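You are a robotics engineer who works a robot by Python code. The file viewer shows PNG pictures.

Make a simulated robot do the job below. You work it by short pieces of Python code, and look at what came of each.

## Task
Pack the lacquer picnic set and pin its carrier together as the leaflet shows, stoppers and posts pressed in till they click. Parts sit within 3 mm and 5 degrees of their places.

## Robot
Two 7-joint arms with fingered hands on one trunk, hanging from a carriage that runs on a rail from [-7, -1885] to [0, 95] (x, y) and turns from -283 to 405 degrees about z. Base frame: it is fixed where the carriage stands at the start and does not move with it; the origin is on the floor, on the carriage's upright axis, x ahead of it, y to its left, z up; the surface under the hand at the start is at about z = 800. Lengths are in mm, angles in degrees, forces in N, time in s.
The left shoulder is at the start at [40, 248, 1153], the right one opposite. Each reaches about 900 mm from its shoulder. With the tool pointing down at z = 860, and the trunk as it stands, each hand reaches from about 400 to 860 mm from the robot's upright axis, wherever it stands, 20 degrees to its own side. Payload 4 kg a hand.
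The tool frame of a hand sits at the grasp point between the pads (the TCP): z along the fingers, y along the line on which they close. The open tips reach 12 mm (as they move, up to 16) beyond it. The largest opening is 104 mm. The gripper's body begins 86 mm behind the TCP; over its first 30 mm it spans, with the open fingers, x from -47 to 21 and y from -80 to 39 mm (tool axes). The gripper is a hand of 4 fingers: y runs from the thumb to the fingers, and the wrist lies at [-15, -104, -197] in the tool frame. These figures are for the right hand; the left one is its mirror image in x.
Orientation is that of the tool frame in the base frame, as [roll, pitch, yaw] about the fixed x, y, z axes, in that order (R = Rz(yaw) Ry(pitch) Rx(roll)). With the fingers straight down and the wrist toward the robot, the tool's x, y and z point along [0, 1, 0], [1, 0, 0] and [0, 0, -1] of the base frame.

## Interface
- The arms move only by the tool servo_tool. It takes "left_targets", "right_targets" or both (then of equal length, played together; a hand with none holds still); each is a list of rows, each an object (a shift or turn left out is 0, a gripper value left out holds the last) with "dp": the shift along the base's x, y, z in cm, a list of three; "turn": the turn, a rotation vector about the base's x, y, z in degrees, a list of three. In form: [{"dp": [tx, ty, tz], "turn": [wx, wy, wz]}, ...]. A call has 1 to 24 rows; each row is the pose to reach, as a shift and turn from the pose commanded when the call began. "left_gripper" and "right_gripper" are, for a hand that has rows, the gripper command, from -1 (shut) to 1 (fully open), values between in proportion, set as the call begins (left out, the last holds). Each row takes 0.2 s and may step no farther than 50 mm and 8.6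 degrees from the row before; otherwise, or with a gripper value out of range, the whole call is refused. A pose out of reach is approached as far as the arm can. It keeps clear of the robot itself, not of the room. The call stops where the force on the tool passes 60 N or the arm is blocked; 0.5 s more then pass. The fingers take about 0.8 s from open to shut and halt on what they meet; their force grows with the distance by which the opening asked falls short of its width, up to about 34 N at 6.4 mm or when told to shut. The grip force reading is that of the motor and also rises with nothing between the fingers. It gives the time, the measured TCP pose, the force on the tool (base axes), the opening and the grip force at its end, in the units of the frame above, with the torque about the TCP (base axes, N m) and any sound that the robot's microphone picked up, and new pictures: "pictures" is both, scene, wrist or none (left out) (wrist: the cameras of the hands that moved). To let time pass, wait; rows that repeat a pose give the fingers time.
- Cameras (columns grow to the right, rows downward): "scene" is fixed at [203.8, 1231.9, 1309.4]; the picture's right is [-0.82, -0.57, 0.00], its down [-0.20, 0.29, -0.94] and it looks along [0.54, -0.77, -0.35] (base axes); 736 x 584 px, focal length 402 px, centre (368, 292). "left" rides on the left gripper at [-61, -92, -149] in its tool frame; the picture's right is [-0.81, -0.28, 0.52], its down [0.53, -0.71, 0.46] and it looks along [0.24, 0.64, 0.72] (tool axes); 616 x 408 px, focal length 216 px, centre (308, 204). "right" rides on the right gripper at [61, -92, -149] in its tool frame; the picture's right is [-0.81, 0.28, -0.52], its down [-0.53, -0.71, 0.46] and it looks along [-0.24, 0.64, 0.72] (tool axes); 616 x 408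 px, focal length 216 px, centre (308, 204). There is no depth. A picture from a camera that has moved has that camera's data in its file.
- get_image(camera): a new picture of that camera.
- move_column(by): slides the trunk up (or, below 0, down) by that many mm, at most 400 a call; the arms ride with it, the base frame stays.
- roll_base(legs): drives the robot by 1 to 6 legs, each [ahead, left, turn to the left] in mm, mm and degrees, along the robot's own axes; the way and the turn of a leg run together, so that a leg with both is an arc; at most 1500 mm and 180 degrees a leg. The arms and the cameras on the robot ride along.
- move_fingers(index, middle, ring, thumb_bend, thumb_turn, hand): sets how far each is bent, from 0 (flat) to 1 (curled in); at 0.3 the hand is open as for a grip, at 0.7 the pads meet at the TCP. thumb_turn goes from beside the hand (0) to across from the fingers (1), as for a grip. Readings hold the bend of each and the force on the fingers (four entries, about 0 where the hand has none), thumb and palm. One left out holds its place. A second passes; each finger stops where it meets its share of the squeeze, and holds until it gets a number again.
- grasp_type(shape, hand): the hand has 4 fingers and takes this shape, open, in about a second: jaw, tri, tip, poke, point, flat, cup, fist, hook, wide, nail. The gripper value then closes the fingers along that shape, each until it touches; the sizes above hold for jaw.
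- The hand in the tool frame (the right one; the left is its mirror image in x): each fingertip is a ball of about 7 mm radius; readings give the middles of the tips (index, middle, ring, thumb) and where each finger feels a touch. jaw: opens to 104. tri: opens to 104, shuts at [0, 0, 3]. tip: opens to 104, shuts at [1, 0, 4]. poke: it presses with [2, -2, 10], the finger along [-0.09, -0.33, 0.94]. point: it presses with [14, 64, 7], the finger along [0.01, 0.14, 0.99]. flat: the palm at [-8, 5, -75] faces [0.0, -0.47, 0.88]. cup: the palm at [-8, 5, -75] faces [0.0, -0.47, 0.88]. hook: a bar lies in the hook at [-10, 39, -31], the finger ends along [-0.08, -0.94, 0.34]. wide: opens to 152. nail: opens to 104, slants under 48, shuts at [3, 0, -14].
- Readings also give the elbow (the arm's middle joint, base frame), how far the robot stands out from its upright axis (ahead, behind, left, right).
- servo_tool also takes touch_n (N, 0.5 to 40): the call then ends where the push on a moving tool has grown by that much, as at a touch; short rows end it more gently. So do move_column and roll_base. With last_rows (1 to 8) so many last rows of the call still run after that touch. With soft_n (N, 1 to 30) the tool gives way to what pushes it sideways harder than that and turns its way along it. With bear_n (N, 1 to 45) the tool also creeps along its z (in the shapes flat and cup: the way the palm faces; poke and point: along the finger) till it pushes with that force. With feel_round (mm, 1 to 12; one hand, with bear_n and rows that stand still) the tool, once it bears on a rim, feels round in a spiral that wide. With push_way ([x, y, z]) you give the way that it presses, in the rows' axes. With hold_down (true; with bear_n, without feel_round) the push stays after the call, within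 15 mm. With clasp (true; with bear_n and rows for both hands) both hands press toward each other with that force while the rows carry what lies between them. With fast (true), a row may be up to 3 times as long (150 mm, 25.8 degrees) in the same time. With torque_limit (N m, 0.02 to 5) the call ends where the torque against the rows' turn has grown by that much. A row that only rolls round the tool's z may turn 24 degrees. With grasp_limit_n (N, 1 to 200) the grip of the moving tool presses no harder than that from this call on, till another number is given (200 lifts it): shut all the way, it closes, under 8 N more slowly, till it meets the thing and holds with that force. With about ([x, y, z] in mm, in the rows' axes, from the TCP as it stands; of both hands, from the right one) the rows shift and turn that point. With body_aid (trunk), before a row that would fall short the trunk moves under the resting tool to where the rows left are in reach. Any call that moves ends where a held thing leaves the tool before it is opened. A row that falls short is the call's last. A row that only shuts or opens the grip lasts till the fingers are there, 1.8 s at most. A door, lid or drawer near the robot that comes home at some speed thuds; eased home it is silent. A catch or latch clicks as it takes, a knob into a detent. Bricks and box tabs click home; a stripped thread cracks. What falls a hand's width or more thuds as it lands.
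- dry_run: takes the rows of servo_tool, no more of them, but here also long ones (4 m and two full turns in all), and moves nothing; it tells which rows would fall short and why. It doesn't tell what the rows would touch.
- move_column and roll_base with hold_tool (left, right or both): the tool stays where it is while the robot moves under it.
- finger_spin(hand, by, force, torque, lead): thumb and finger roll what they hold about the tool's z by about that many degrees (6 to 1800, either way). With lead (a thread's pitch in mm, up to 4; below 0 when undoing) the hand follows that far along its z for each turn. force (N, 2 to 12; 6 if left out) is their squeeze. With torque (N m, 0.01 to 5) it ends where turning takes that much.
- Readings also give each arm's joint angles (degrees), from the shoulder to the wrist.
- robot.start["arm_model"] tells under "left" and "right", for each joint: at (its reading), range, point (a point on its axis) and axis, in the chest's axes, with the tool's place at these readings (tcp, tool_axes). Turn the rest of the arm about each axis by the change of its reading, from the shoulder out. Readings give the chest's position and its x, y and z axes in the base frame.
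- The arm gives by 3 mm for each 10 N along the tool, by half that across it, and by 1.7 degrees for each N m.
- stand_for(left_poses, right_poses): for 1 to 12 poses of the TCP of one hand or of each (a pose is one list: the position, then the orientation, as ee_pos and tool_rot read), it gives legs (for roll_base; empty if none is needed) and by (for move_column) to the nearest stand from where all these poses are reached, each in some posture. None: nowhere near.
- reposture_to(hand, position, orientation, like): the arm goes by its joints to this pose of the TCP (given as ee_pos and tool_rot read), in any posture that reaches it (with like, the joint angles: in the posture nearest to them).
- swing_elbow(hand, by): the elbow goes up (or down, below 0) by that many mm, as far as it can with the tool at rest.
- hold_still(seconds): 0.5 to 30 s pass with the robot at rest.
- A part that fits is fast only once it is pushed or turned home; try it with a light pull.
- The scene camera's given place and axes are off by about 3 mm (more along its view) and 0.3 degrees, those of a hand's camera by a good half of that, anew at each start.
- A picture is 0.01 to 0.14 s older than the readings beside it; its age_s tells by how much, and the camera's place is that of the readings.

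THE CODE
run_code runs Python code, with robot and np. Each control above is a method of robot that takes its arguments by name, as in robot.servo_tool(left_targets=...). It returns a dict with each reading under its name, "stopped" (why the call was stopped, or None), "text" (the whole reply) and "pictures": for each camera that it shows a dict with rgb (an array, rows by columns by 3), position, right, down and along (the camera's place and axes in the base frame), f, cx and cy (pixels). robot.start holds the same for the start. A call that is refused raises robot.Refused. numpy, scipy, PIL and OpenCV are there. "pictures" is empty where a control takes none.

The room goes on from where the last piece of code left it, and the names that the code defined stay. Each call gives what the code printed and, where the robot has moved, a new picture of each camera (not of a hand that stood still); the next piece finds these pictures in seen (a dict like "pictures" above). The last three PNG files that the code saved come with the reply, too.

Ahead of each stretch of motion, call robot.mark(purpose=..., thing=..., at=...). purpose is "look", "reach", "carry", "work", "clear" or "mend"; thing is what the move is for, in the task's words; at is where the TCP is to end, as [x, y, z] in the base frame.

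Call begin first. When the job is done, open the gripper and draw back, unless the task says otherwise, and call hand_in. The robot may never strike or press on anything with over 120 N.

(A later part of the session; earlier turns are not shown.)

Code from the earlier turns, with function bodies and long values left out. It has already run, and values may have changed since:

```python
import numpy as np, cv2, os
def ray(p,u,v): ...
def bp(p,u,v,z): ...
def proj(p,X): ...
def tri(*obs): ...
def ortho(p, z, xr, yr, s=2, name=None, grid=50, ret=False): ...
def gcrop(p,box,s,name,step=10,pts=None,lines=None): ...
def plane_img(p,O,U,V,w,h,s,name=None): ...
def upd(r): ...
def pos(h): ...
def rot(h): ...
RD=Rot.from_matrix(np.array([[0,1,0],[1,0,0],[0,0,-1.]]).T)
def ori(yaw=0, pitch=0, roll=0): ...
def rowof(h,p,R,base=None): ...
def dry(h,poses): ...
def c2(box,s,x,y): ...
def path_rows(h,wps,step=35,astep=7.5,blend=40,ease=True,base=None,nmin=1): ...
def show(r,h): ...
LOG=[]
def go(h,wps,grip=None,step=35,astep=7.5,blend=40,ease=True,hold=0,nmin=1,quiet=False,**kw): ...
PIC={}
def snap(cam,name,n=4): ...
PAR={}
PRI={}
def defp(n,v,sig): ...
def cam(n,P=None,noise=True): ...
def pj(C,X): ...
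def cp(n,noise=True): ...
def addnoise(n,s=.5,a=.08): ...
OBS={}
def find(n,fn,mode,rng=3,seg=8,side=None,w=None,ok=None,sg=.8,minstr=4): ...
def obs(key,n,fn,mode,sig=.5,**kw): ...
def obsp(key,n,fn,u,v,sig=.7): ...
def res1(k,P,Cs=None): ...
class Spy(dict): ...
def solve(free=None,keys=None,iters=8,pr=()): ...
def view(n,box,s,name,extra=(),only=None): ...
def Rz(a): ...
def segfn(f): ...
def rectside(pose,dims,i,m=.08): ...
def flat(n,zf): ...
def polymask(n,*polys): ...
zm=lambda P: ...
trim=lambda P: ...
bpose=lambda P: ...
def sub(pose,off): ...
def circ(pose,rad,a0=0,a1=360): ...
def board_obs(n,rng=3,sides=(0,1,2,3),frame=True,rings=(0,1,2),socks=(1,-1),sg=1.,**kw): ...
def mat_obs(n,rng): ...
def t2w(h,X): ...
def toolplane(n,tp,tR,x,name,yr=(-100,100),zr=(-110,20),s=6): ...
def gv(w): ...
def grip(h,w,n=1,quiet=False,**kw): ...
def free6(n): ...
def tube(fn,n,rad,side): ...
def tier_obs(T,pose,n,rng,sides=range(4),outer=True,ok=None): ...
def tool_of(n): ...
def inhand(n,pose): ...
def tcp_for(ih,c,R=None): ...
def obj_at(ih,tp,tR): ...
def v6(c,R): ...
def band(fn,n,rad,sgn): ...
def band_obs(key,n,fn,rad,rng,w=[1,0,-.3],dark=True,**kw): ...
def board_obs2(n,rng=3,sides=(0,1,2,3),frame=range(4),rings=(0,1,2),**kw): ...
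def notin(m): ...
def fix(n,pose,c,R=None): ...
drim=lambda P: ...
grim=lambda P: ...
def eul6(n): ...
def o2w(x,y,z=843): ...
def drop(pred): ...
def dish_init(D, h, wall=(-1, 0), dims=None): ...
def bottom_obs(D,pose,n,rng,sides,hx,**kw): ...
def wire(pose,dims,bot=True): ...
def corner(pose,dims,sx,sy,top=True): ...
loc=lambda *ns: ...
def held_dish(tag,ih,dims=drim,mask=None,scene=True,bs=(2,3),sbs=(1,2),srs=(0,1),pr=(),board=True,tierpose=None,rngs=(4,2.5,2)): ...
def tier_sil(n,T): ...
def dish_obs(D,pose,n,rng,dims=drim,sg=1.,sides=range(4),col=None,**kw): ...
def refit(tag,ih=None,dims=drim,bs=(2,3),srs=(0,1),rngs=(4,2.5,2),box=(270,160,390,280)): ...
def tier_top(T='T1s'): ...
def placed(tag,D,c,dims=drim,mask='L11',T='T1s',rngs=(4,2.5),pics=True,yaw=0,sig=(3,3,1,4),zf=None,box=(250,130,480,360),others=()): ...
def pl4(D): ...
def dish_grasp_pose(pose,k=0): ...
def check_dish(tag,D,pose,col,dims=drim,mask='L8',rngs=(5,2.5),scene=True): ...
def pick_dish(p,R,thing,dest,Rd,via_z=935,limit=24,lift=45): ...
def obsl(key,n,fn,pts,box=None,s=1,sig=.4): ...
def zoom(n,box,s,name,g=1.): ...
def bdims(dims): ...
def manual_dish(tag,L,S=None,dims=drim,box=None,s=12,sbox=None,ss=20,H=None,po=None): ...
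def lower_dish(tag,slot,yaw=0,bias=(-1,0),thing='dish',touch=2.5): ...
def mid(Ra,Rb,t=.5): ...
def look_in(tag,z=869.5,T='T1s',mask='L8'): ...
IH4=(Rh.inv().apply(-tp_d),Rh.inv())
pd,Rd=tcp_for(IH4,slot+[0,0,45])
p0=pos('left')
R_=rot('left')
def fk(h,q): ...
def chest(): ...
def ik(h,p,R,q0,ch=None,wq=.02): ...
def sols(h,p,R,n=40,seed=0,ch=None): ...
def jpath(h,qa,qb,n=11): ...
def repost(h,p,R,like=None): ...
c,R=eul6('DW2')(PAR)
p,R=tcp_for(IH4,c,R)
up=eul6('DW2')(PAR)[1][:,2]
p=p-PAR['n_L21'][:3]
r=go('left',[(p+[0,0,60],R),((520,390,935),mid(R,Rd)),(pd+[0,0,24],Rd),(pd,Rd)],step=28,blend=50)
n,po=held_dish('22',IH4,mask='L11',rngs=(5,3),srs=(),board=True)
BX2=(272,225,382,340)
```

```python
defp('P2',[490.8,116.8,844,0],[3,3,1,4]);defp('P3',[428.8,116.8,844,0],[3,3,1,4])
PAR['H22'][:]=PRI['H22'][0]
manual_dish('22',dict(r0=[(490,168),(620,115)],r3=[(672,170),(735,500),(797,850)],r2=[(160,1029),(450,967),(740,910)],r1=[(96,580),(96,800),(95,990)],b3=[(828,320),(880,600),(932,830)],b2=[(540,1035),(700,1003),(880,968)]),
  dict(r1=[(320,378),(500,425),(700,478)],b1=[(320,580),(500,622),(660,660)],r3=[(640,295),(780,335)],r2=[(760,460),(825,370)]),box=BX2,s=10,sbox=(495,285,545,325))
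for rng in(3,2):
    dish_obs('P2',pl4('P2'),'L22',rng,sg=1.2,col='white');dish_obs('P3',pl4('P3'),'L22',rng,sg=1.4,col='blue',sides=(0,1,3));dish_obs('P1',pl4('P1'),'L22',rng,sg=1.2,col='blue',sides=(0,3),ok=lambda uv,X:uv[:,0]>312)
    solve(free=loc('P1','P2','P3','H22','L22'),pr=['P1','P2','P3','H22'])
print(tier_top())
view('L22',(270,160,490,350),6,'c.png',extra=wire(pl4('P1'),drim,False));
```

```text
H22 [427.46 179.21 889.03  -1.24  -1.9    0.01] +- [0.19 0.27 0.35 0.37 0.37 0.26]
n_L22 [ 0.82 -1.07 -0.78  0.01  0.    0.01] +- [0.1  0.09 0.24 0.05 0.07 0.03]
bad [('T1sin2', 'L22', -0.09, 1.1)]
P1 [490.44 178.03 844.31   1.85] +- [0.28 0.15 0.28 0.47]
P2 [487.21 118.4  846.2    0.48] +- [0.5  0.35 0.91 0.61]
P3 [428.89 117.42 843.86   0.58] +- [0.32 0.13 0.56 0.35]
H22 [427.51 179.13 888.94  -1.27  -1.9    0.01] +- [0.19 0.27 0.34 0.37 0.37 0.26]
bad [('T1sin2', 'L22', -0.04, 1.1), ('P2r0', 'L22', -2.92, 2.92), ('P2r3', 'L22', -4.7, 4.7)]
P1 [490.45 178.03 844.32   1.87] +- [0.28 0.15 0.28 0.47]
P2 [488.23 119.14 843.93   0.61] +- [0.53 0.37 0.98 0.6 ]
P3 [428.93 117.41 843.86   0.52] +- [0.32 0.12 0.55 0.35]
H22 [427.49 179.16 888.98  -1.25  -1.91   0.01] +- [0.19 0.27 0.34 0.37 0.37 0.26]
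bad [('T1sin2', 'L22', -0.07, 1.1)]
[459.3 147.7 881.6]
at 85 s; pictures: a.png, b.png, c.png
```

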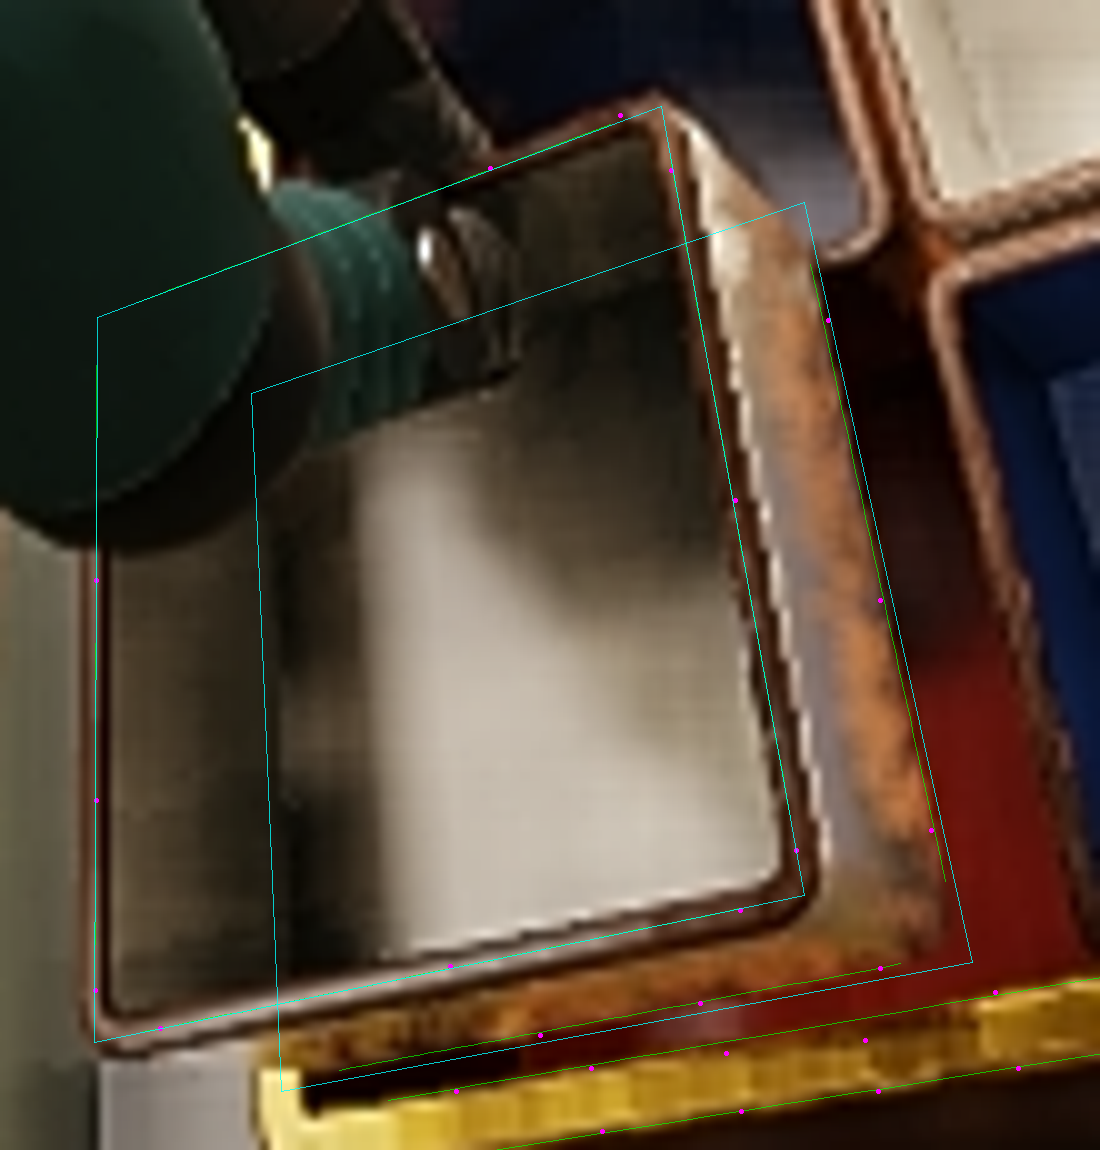

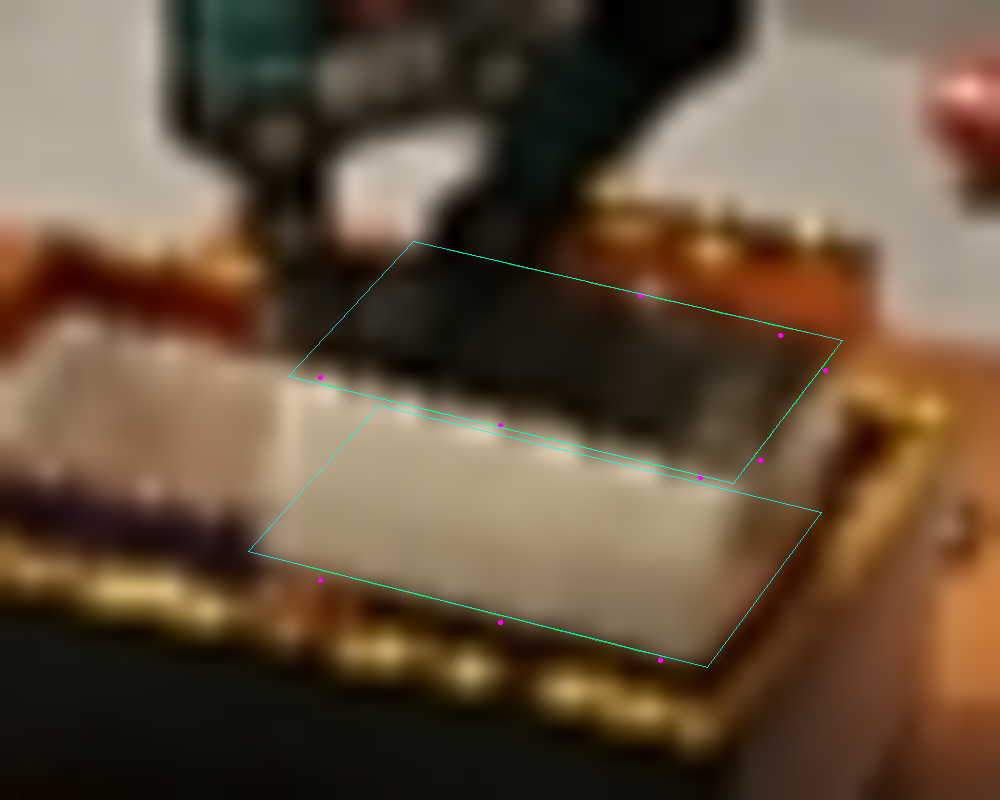

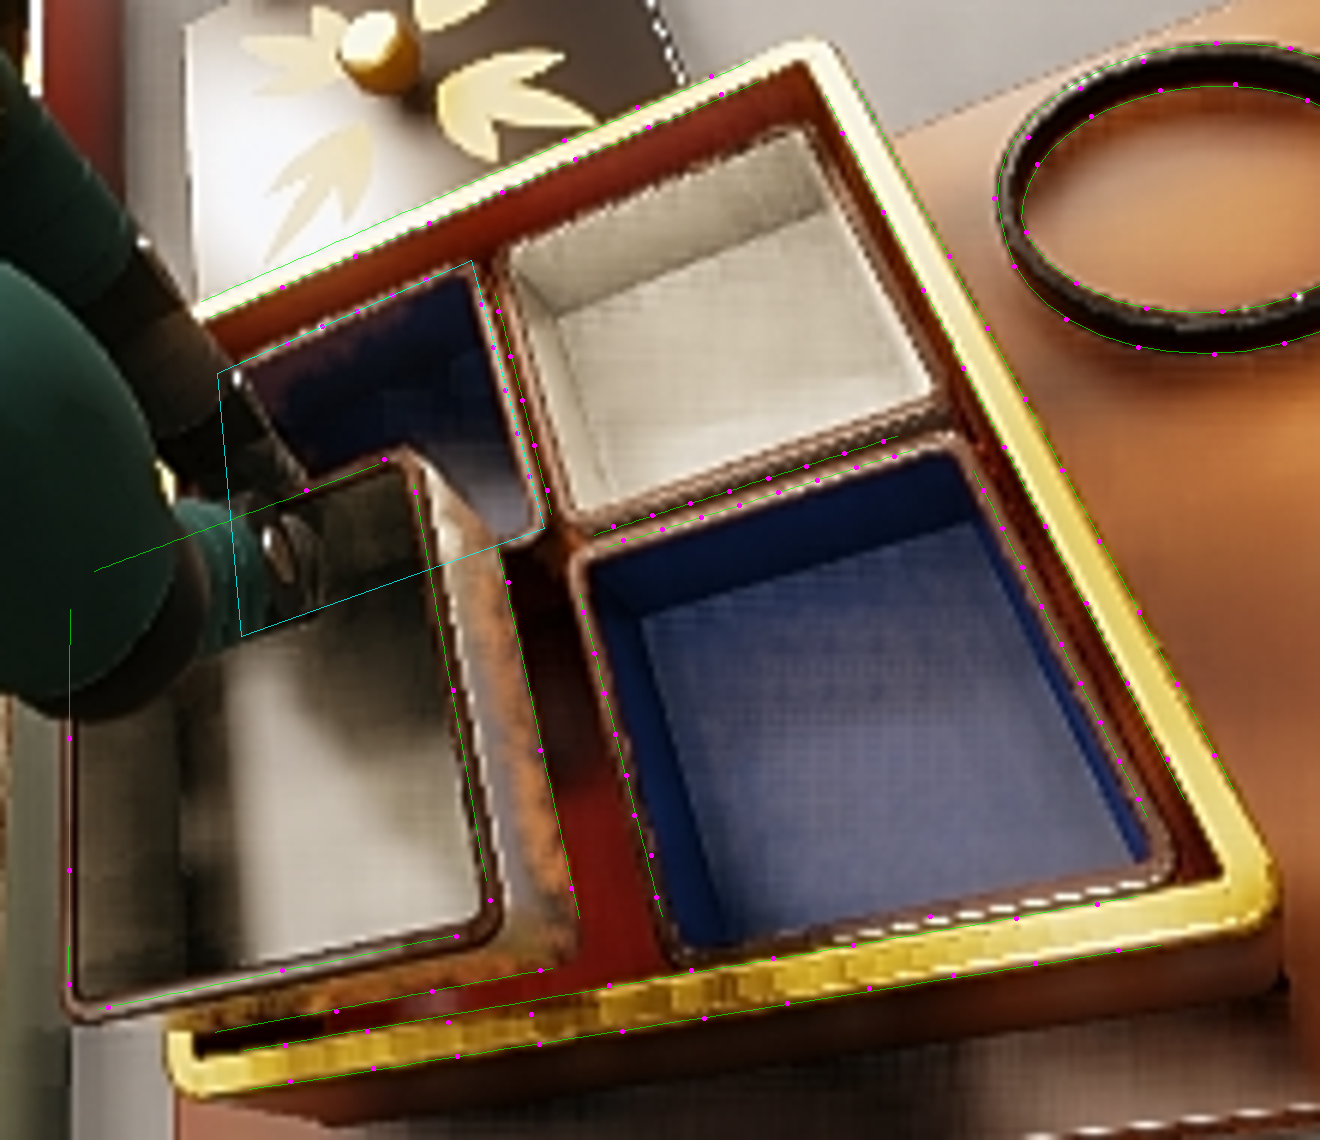

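```python
drop(lambda k:k[0].startswith('P2r'))
slot=np.array([428.9,178.5,844])
p,R=fix('L22',free6('H22'),slot,Rz(.5)); print(p,(R*RD.inv()).as_rotvec(degrees=True))
r=go('left',[(p+[0,-.5,40],R),(p+[0,0,22],R),(p+[0,0,8],R)],step=4,astep=2,blend=3,touch_n=1.5)
print('above seat by',pos('left')[2]-p[2])
snap('left','L23'); zoom('L23',(260,190,400,350),7,'a.png',.7)
```

```text
[458.  176.8 867.6] [ 1.3 -3.3 12.4]
left pos [458.3 177.8 880.5] rot [ 1.5 -3.5 12. ] F [-0.4, -0.2, 1.3] T [0.01, 0.0, -0.01] w 0.0 ff [24.6, 0.0, 0.1, 0.0, 23.2, 0.0] stop stopped in row 11 (left hand): the force on the tool changed by as much as was asked; the commanded pose now lies on the row's line, as far along as the tool got t 87.6
   > left_touch: [[-0.9, 1.5, 3.5], -, -, [-1.2, -2.3, 3.3]]
above seat by 12.930478493033661
at 88 s; pictures: scene, left, a.png
```

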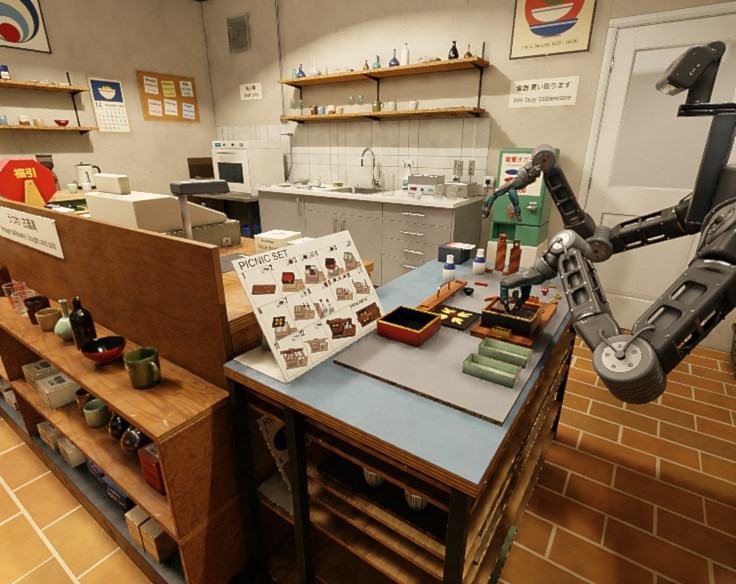

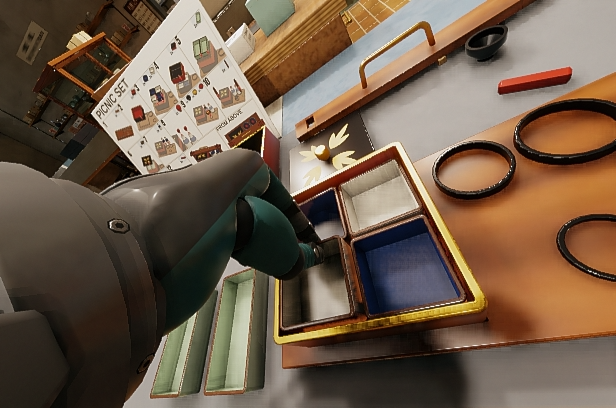

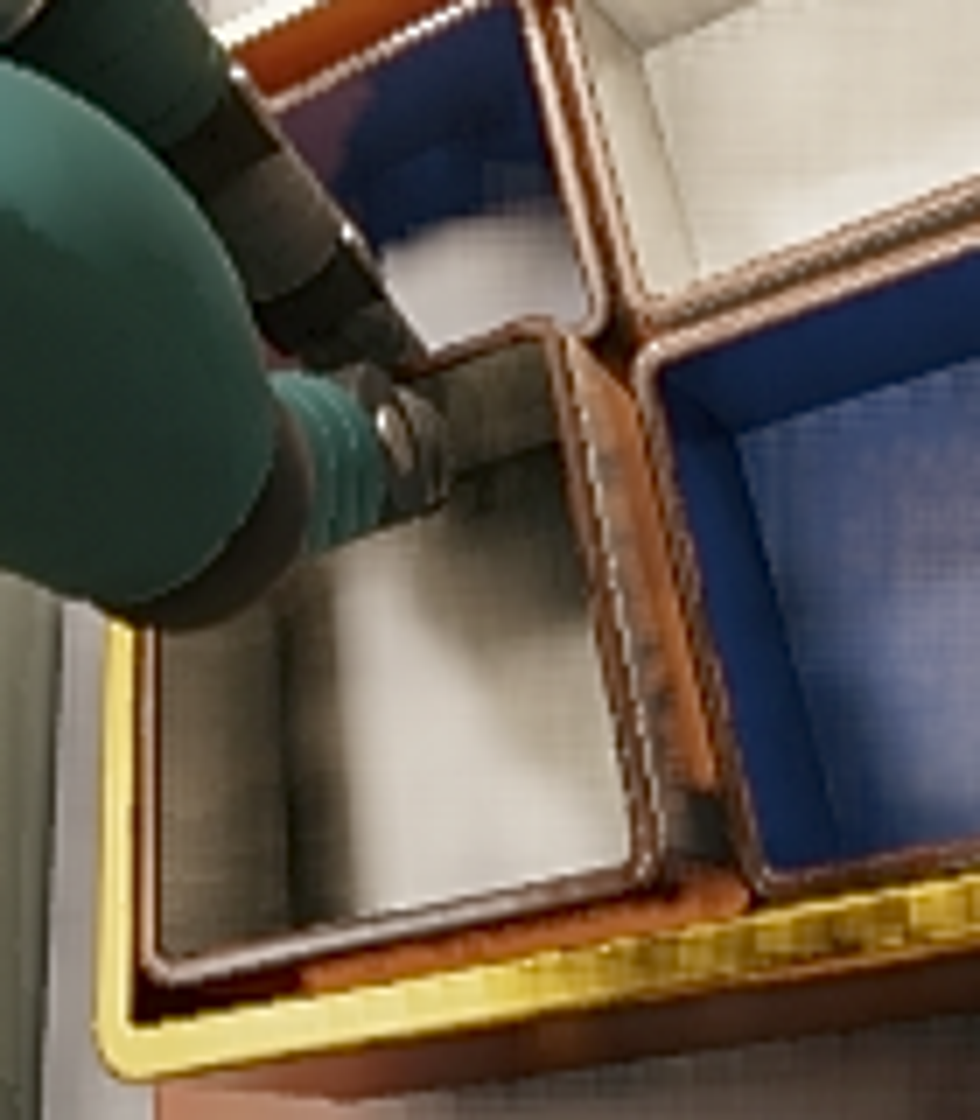

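```python
robot.mark(purpose='clear',thing='white dish',at=(pos('left')+[0,0,30]).tolist())
r=grip('left',14,1)
look_in('24')
```

```text
left pos [458.  177.6 880.4] rot [ 1.4 -3.4 12. ] F [-0.5, -0.5, 0.3] T [0.01, -0.02, 0.04] w 16.1 ff [0.0, 0.0, 0.1, 0.0, 0.1, 0.0] stop None t 88.9
   > left_mean force: [-0.1, -0.11, 0.49]
   > right_mean force: [0.12, -0.02, -0.25]
   tips [[0.0, 15.0, 3.6], [7.3, -4.0, -49.2], [25.3, -6.9, -55.7], [0.3, -15.7, 3.0]] gf 0.0
n_L24 [-0.24 -0.15  0.39 -0.01 -0.05 -0.08] +- [0.1  0.09 0.23 0.08 0.08 0.06]
bad []
at 89 s; pictures: scene, left, a.png
```

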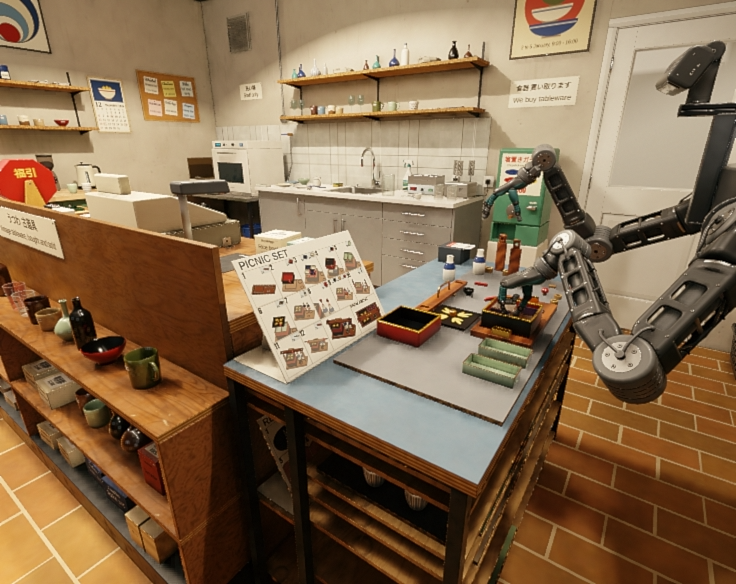

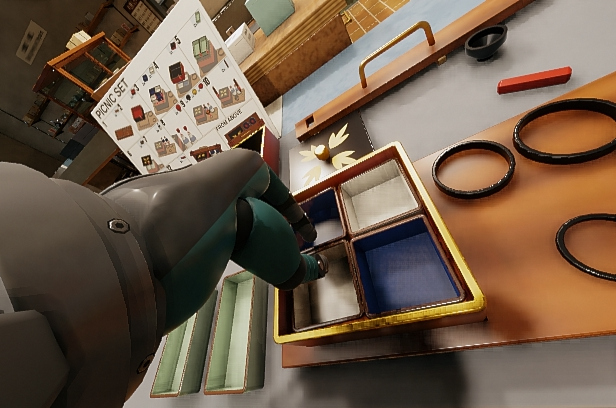

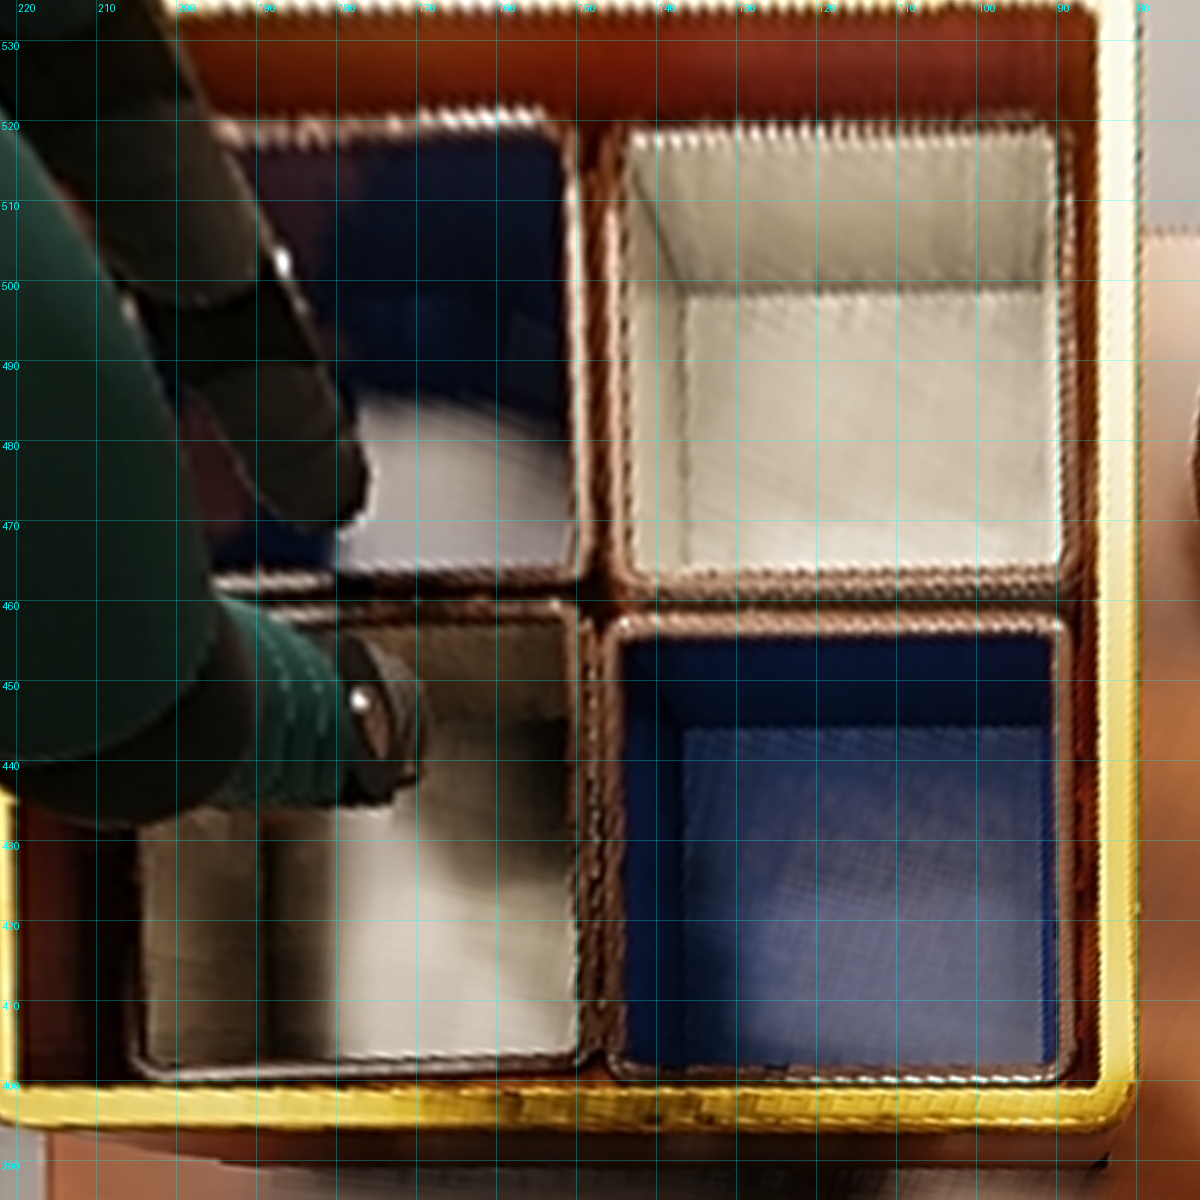

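```python
c=PAR['T2']; print(c,PAR['zmat'],PAR['tier'])
pg=np.array([c[0]-3.5,c[1]-5.5,839.5])
p0=pos('left');R_=rot('left')
robot.mark(purpose='reach',thing='red tier',at=pg.tolist())
r=go('left',[(p0+[0,0,42],R_),(pg+[-30,-20,80],RD),(pg+[0,0,58],RD)],step=34,blend=30)
upd(robot.grasp_type(shape='jaw',hand='left'))
snap('left','L25');snap('scene','S25');PIC['L25']['mask']=PIC['L0']['mask']
old=PAR['T2'].copy(); tier_obs('T2',flat('T2',zm),'L25',4); solve(free=loc('L25'),keys=[k for k in OBS if k[1]=='L25'],pr=['n_L25'])
view('L25',(200,60,616,408),3.4,'a.png');
```

```text
[685.5 332.1   0.1] [813.4] [64.6 48.4]
left pos [683.2 326.7 896.7] rot [-0.   0.2  0.5] F [-0.4, -0.6, -0.3] T [-0.05, 0.01, 0.02] w 15.9 ff [0.0, 0.1, 0.1, 0.1, 0.0, 0.0] stop None t 91.5
n_L25 [ 0.16 -0.19 -0.04 -0.01 -0.01  0.03] +- [0.13 0.13 0.29 0.08 0.08 0.07]
bad []
at 93 s; pictures: scene, left, a.png
```

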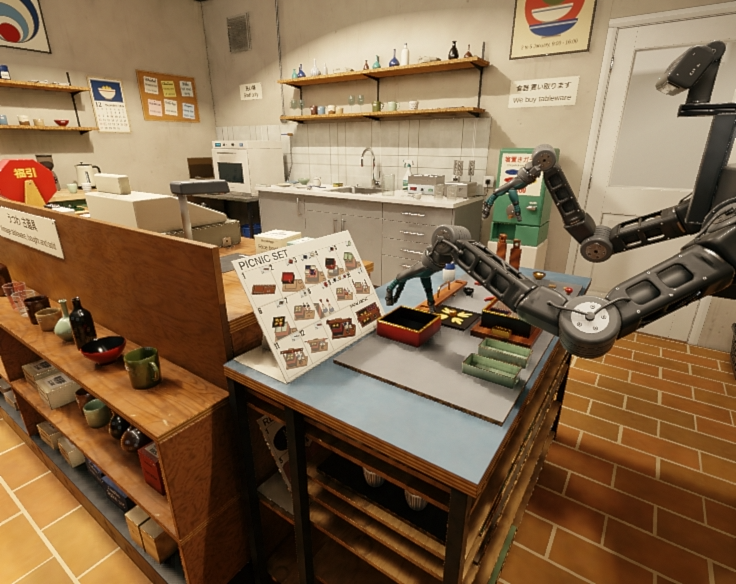

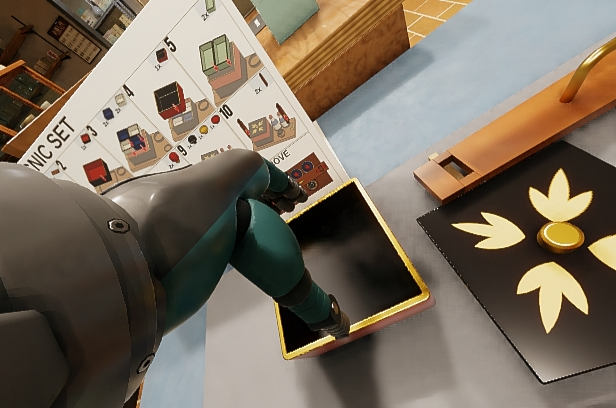

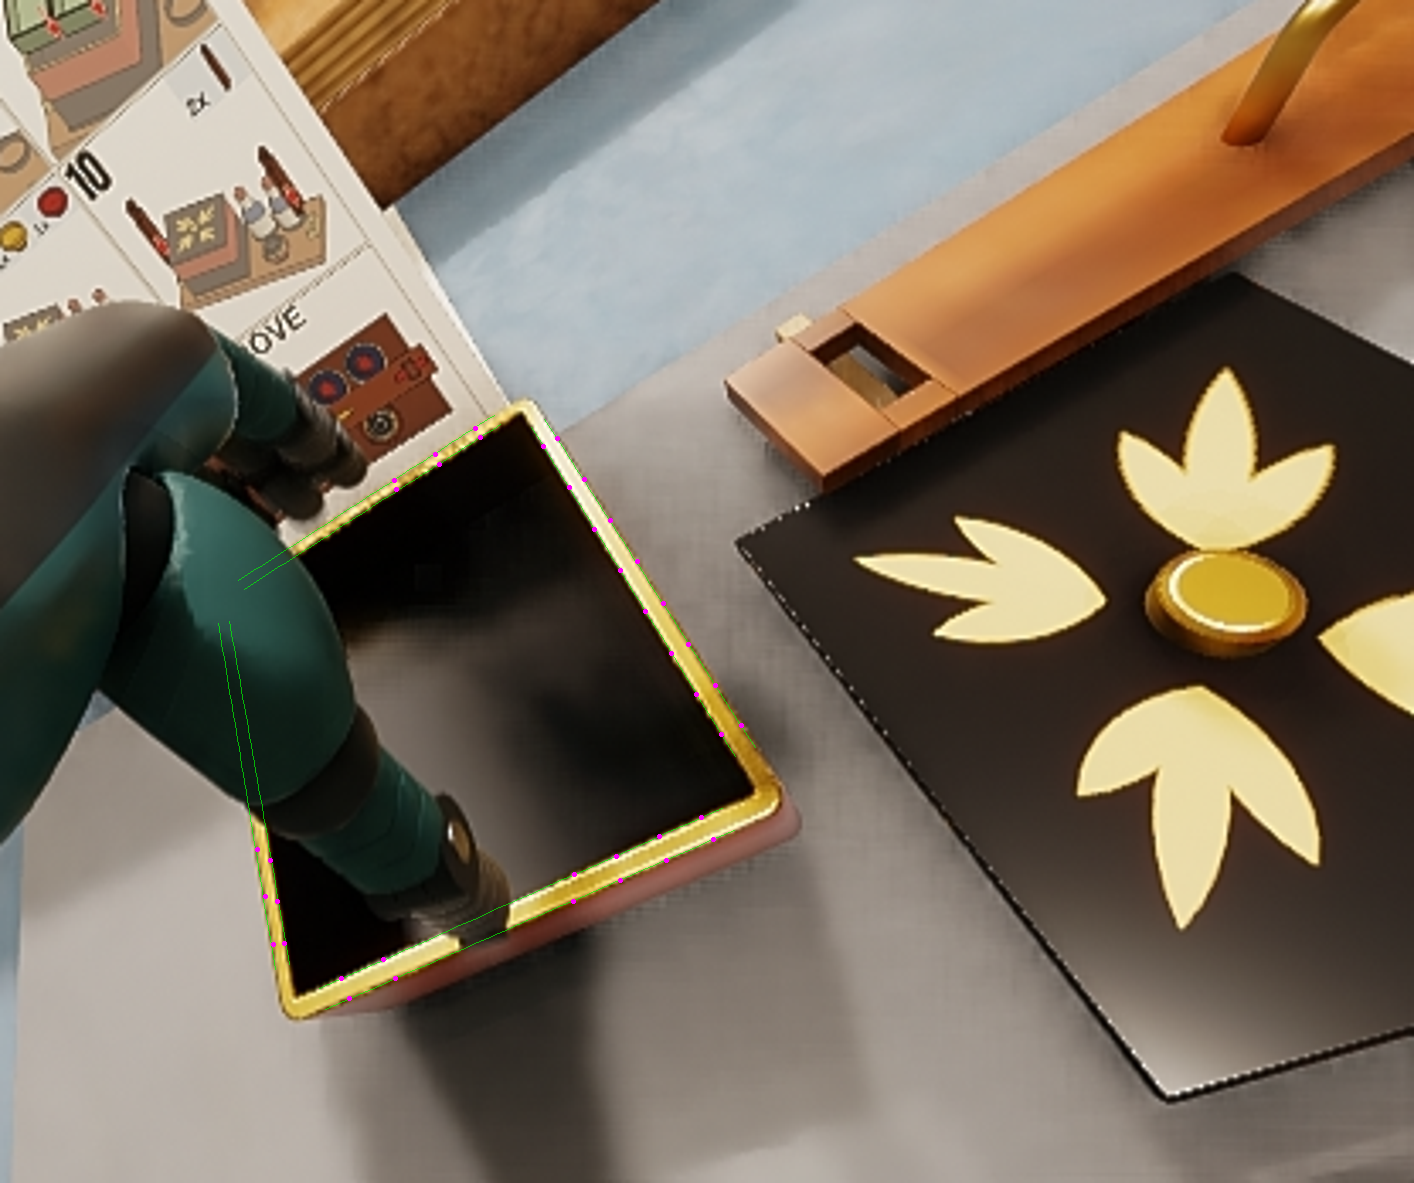

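```python
r=go('left',[(pg+[0,0,-1.5],RD)],grip=gv(72),step=14)
r=grip('left',93,2,grasp_limit_n=200)
ff=r['left_finger forces']
if ff[4]>8:
    T1c=tier_top(); ihT=inhand('L6',free6('H1c'))
    dest=np.array([T1c[0],T1c[1],877.])
    pd,Rd=tcp_for(ihT,dest+[0,0,20]); print(pd)
    robot.mark(purpose='carry',thing='red tier',at=(pd-[0,0,20]).tolist())
    r=go('left',[(pg+[0,0,50],RD),(pg+[-25,-20,105],RD),(pd+[15,12,24],Rd),(pd,Rd)],step=26,blend=30,hold=1); print(r['left_fingertips'])
    snap('left','L26');snap('scene','S26');PIC['L26']['mask']=PIC['L5']['mask']
    defp('H26',v6(*obj_at(ihT,pos('left'),rot('left'))),[6,6,6,4,4,4])
    for rng in(8,4,2.5):
        tier_obs('H26',free6('H26'),'L26',rng,outer=rng<5); tier_obs('H26',free6('H26'),'S26',min(rng,2),sides=(1,2))
        board_obs2('L26',min(rng,4),sides=(),frame=())
        solve(free=loc('H26','L26'),keys=[k for k in OBS if k[1] in('L26','S26')],pr=['H26','n_L26'])
    view('L26',(200,60,616,408),3.4,'a.png');view('S26',(460,250,570,350),10,'b.png')
```

```text
left pos [681.  326.6 837.5] rot [0.2 0.1 0. ] F [-0.3, -0.3, -0.4] T [0.01, -0.02, -0.02] w 71.6 ff [0.1, 0.0, 0.1, 0.0, 0.1, 0.0] stop None t 96.7
left pos [680.6 326.7 837.3] rot [ 0.2  0.  -0. ] F [0.2, 0.5, -0.7] T [0.0, -0.05, 0.07] w 93.3 ff [0.1, 8.5, 0.1, 0.0, 8.5, 0.1] stop None t 97.8
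   > left_mean force: [-0.04, 0.02, -0.26]
   > left_touch: [-, [11.7, 67.2, -24.1], -, [-2.5, -56.3, 2.3]]
   > right_mean force: [-0.15, 0.14, -0.13]
   tips [[-6.0, 54.3, 4.0], [11.2, 49.4, 4.5], [26.5, 54.5, 0.6], [-0.2, -49.6, 4.1]] gf 0.1
[452.9 143.3 919.6]
left pos [452.  142.1 920.3] rot [0.9 0.7 2.5] F [0.2, -0.3, -1.7] T [0.0, 0.0, -0.02] w 93.0 ff [0.0, 19.9, 0.0, 0.0, 20.1, 0.0] stop None t 101.4
   > left_touch: [-, [10.8, 67.7, -15.7], -, [-4.4, -58.0, 1.5]]
[[-6.0, 54.3, 4.0], [11.1, 52.7, 3.2], [26.5, 54.5, 0.6], [0.4, -49.7, 4.4]]
H26 [455.26 145.54 892.4    0.07   3.07   0.48] +- [0.93 0.89 1.29 0.83 0.92 0.2 ]
n_L26 [-0.11  0.06 -0.01 -0.01  0.01  0.01] +- [0.2  0.16 0.3  0.07 0.07 0.06]
bad []
H26 [454.95 145.9  891.54   0.45   3.61   0.55] +- [0.56 0.5  0.5  0.46 0.38 0.14]
n_L26 [-0.09  0.08 -0.08 -0.02  0.01  0.01] +- [0.2  0.16 0.28 0.07 0.07 0.06]
bad []
H26 [454.94 145.9  891.55   0.43   3.62   0.56] +- [0.56 0.5  0.5  0.46 0.38 0.14]
n_L26 [-0.09  0.08 -0.09 -0.02  0.01  0.01] +- [0.2  0.16 0.28 0.07 0.07 0.06]
bad []
at 101 s; pictures: scene, left, a.png, b.png
```

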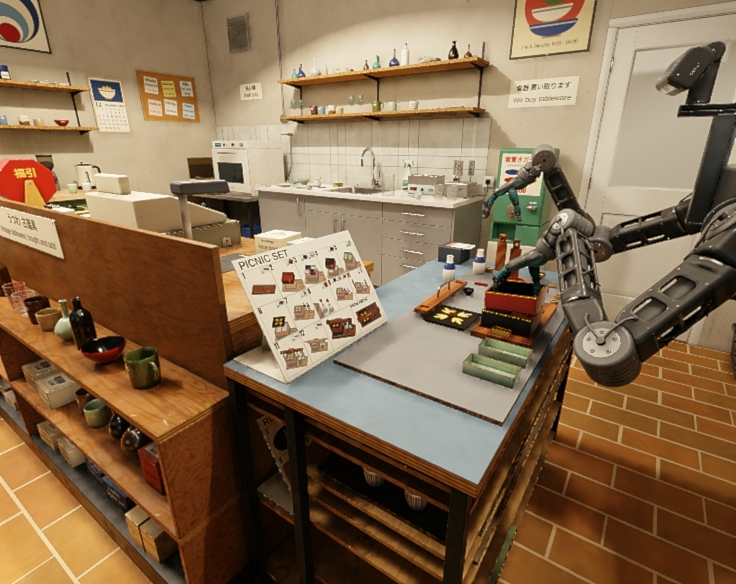

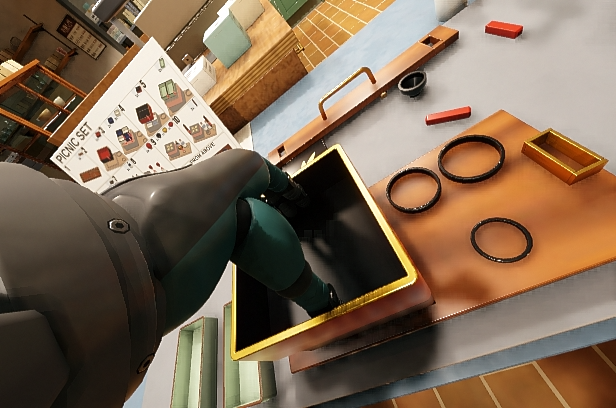

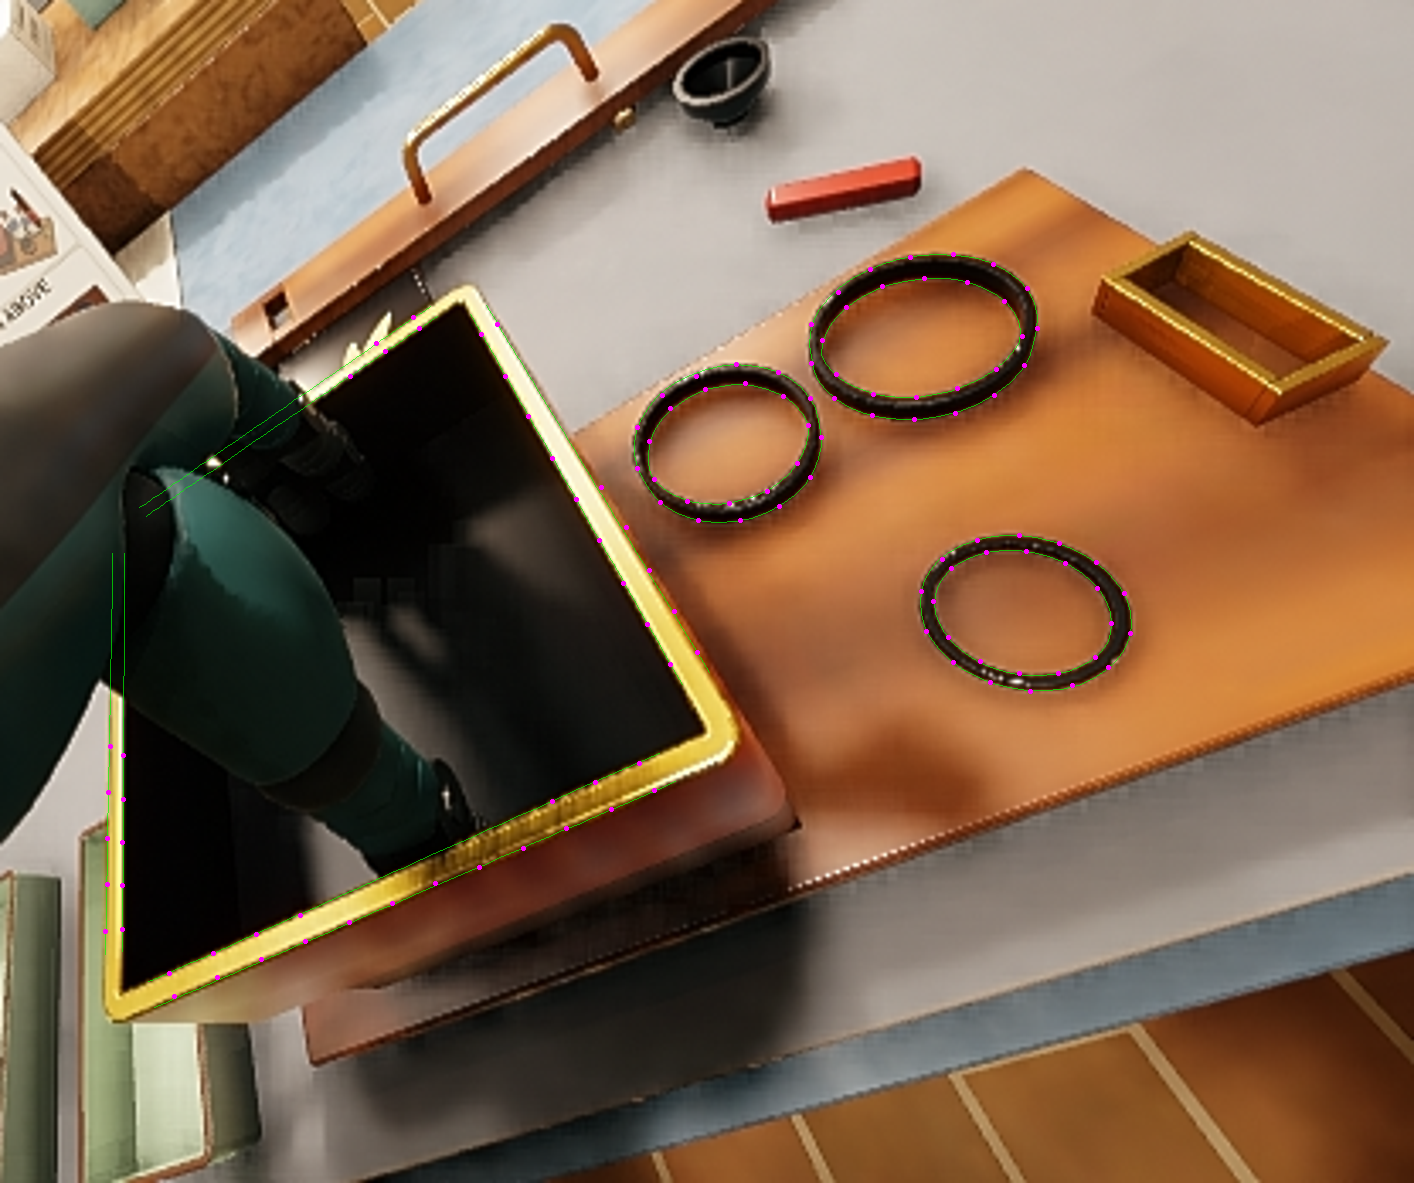

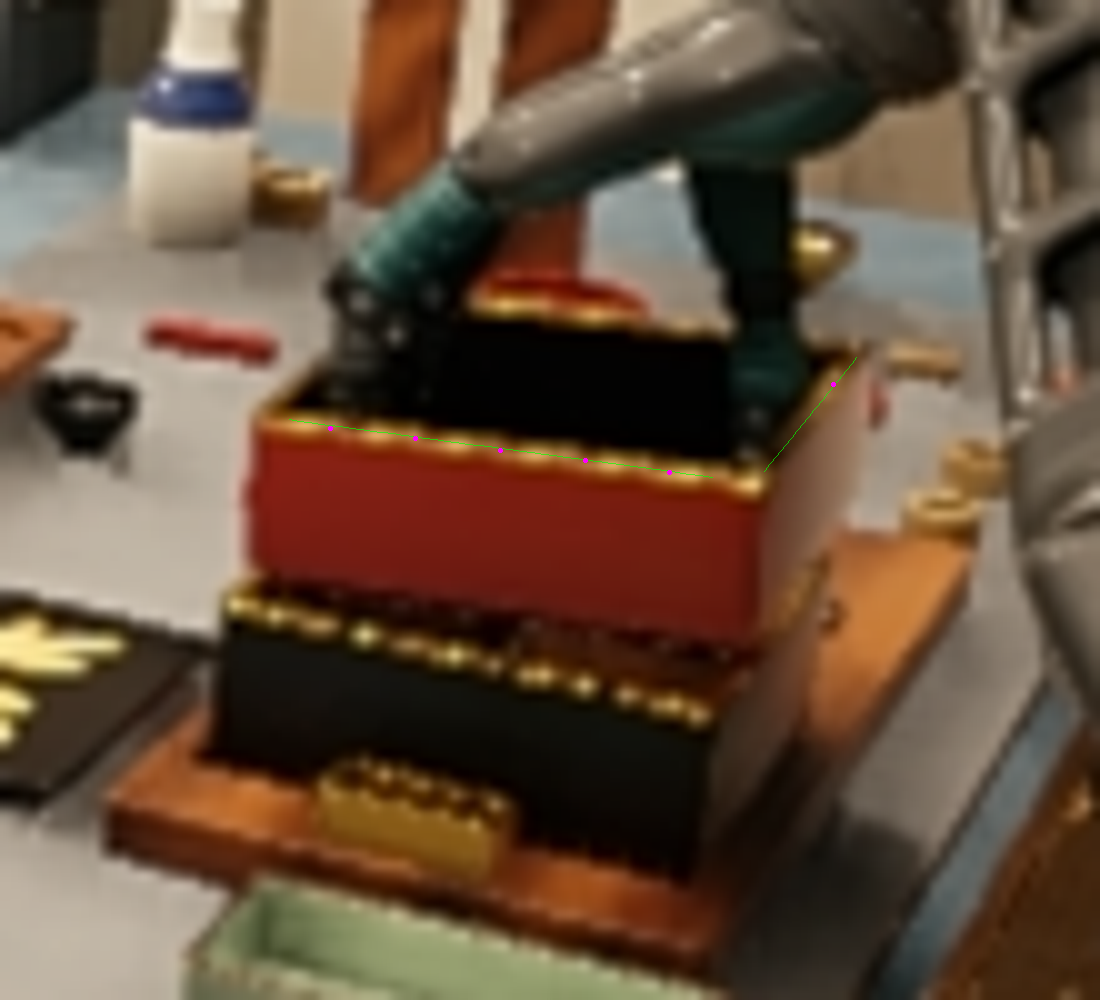

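```python
p,R=fix('L26',free6('H26'),dest,Rz(-.1)); print(p,(R*RD.inv()).as_rotvec(degrees=True))
r=go('left',[(p+[0,0,11],R),(p-[0,0,4],R)],step=4,astep=1.6,blend=2,touch_n=3); print('above seat',pos('left')[2]-p[2],r['left_fingertips'])
def held_tier(tag,ih):
    n='L'+tag;H='H'+tag; snap('left',n);snap('scene','S'+tag);PIC[n]['mask']=PIC['L5']['mask']
    defp(H,v6(*obj_at(ih,pos('left'),rot('left'))),[6,6,6,4,4,4])
    for rng in(6,2.5):
        tier_obs(H,free6(H),n,rng,outer=rng<5); tier_obs(H,free6(H),'S'+tag,min(rng,2),sides=(1,2))
        board_obs2(n,min(rng,4),sides=(),frame=())
        solve(free=loc(H,n),keys=[k for k in OBS if k[1] in(n,'S'+tag)],pr=[H,'n_'+n] if rng<5 else [])
    print('top',tier_top(H)); view(n,(200,60,616,408),3.4,'a.png');view('S'+tag,(460,250,570,350),10,'b.png')
held_tier('27',inhand('L26',free6('H26')))
```

```text
[454.5 144.2 905.5] [ 0.4 -2.9  1.9]
left pos [454.7 144.3 909.2] rot [ 0.4 -3.   1.9] F [-0.6, -0.1, -2.0] T [0.02, 0.04, 0.03] w 93.5 ff [0.0, 18.1, 0.0, 0.1, 17.9, 0.0] stop stopped in row 7 (left hand): the force on the tool changed by as much as was asked; the commanded pose now lies on the row's line, as far along as the tool got t 103.3
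   > left_touch: [-, [10.5, 69.2, -14.1], -, [-1.8, -54.8, -17.9]]
above seat 3.6728564948398343 [[-6.0, 54.3, 4.0], [11.0, 54.1, 3.8], [26.5, 54.5, 0.6], [-1.2, -47.8, 3.4]]
bad [('Bring0a', 'L27', 0.5, 0.81)]
H27 [460.65 147.51 881.34  -0.05  -0.34   0.03] +- [0.59 0.49 0.47 0.46 0.38 0.15]
n_L27 [ 0.72 -0.24 -0.31 -0.01 -0.02  0.05] +- [0.19 0.15 0.27 0.07 0.07 0.06]
bad [('Bring0a', 'L27', 0.48, 0.82)]
top [460.4 147.6 929.7]
at 103 s; pictures: scene, left, a.png, b.png
```

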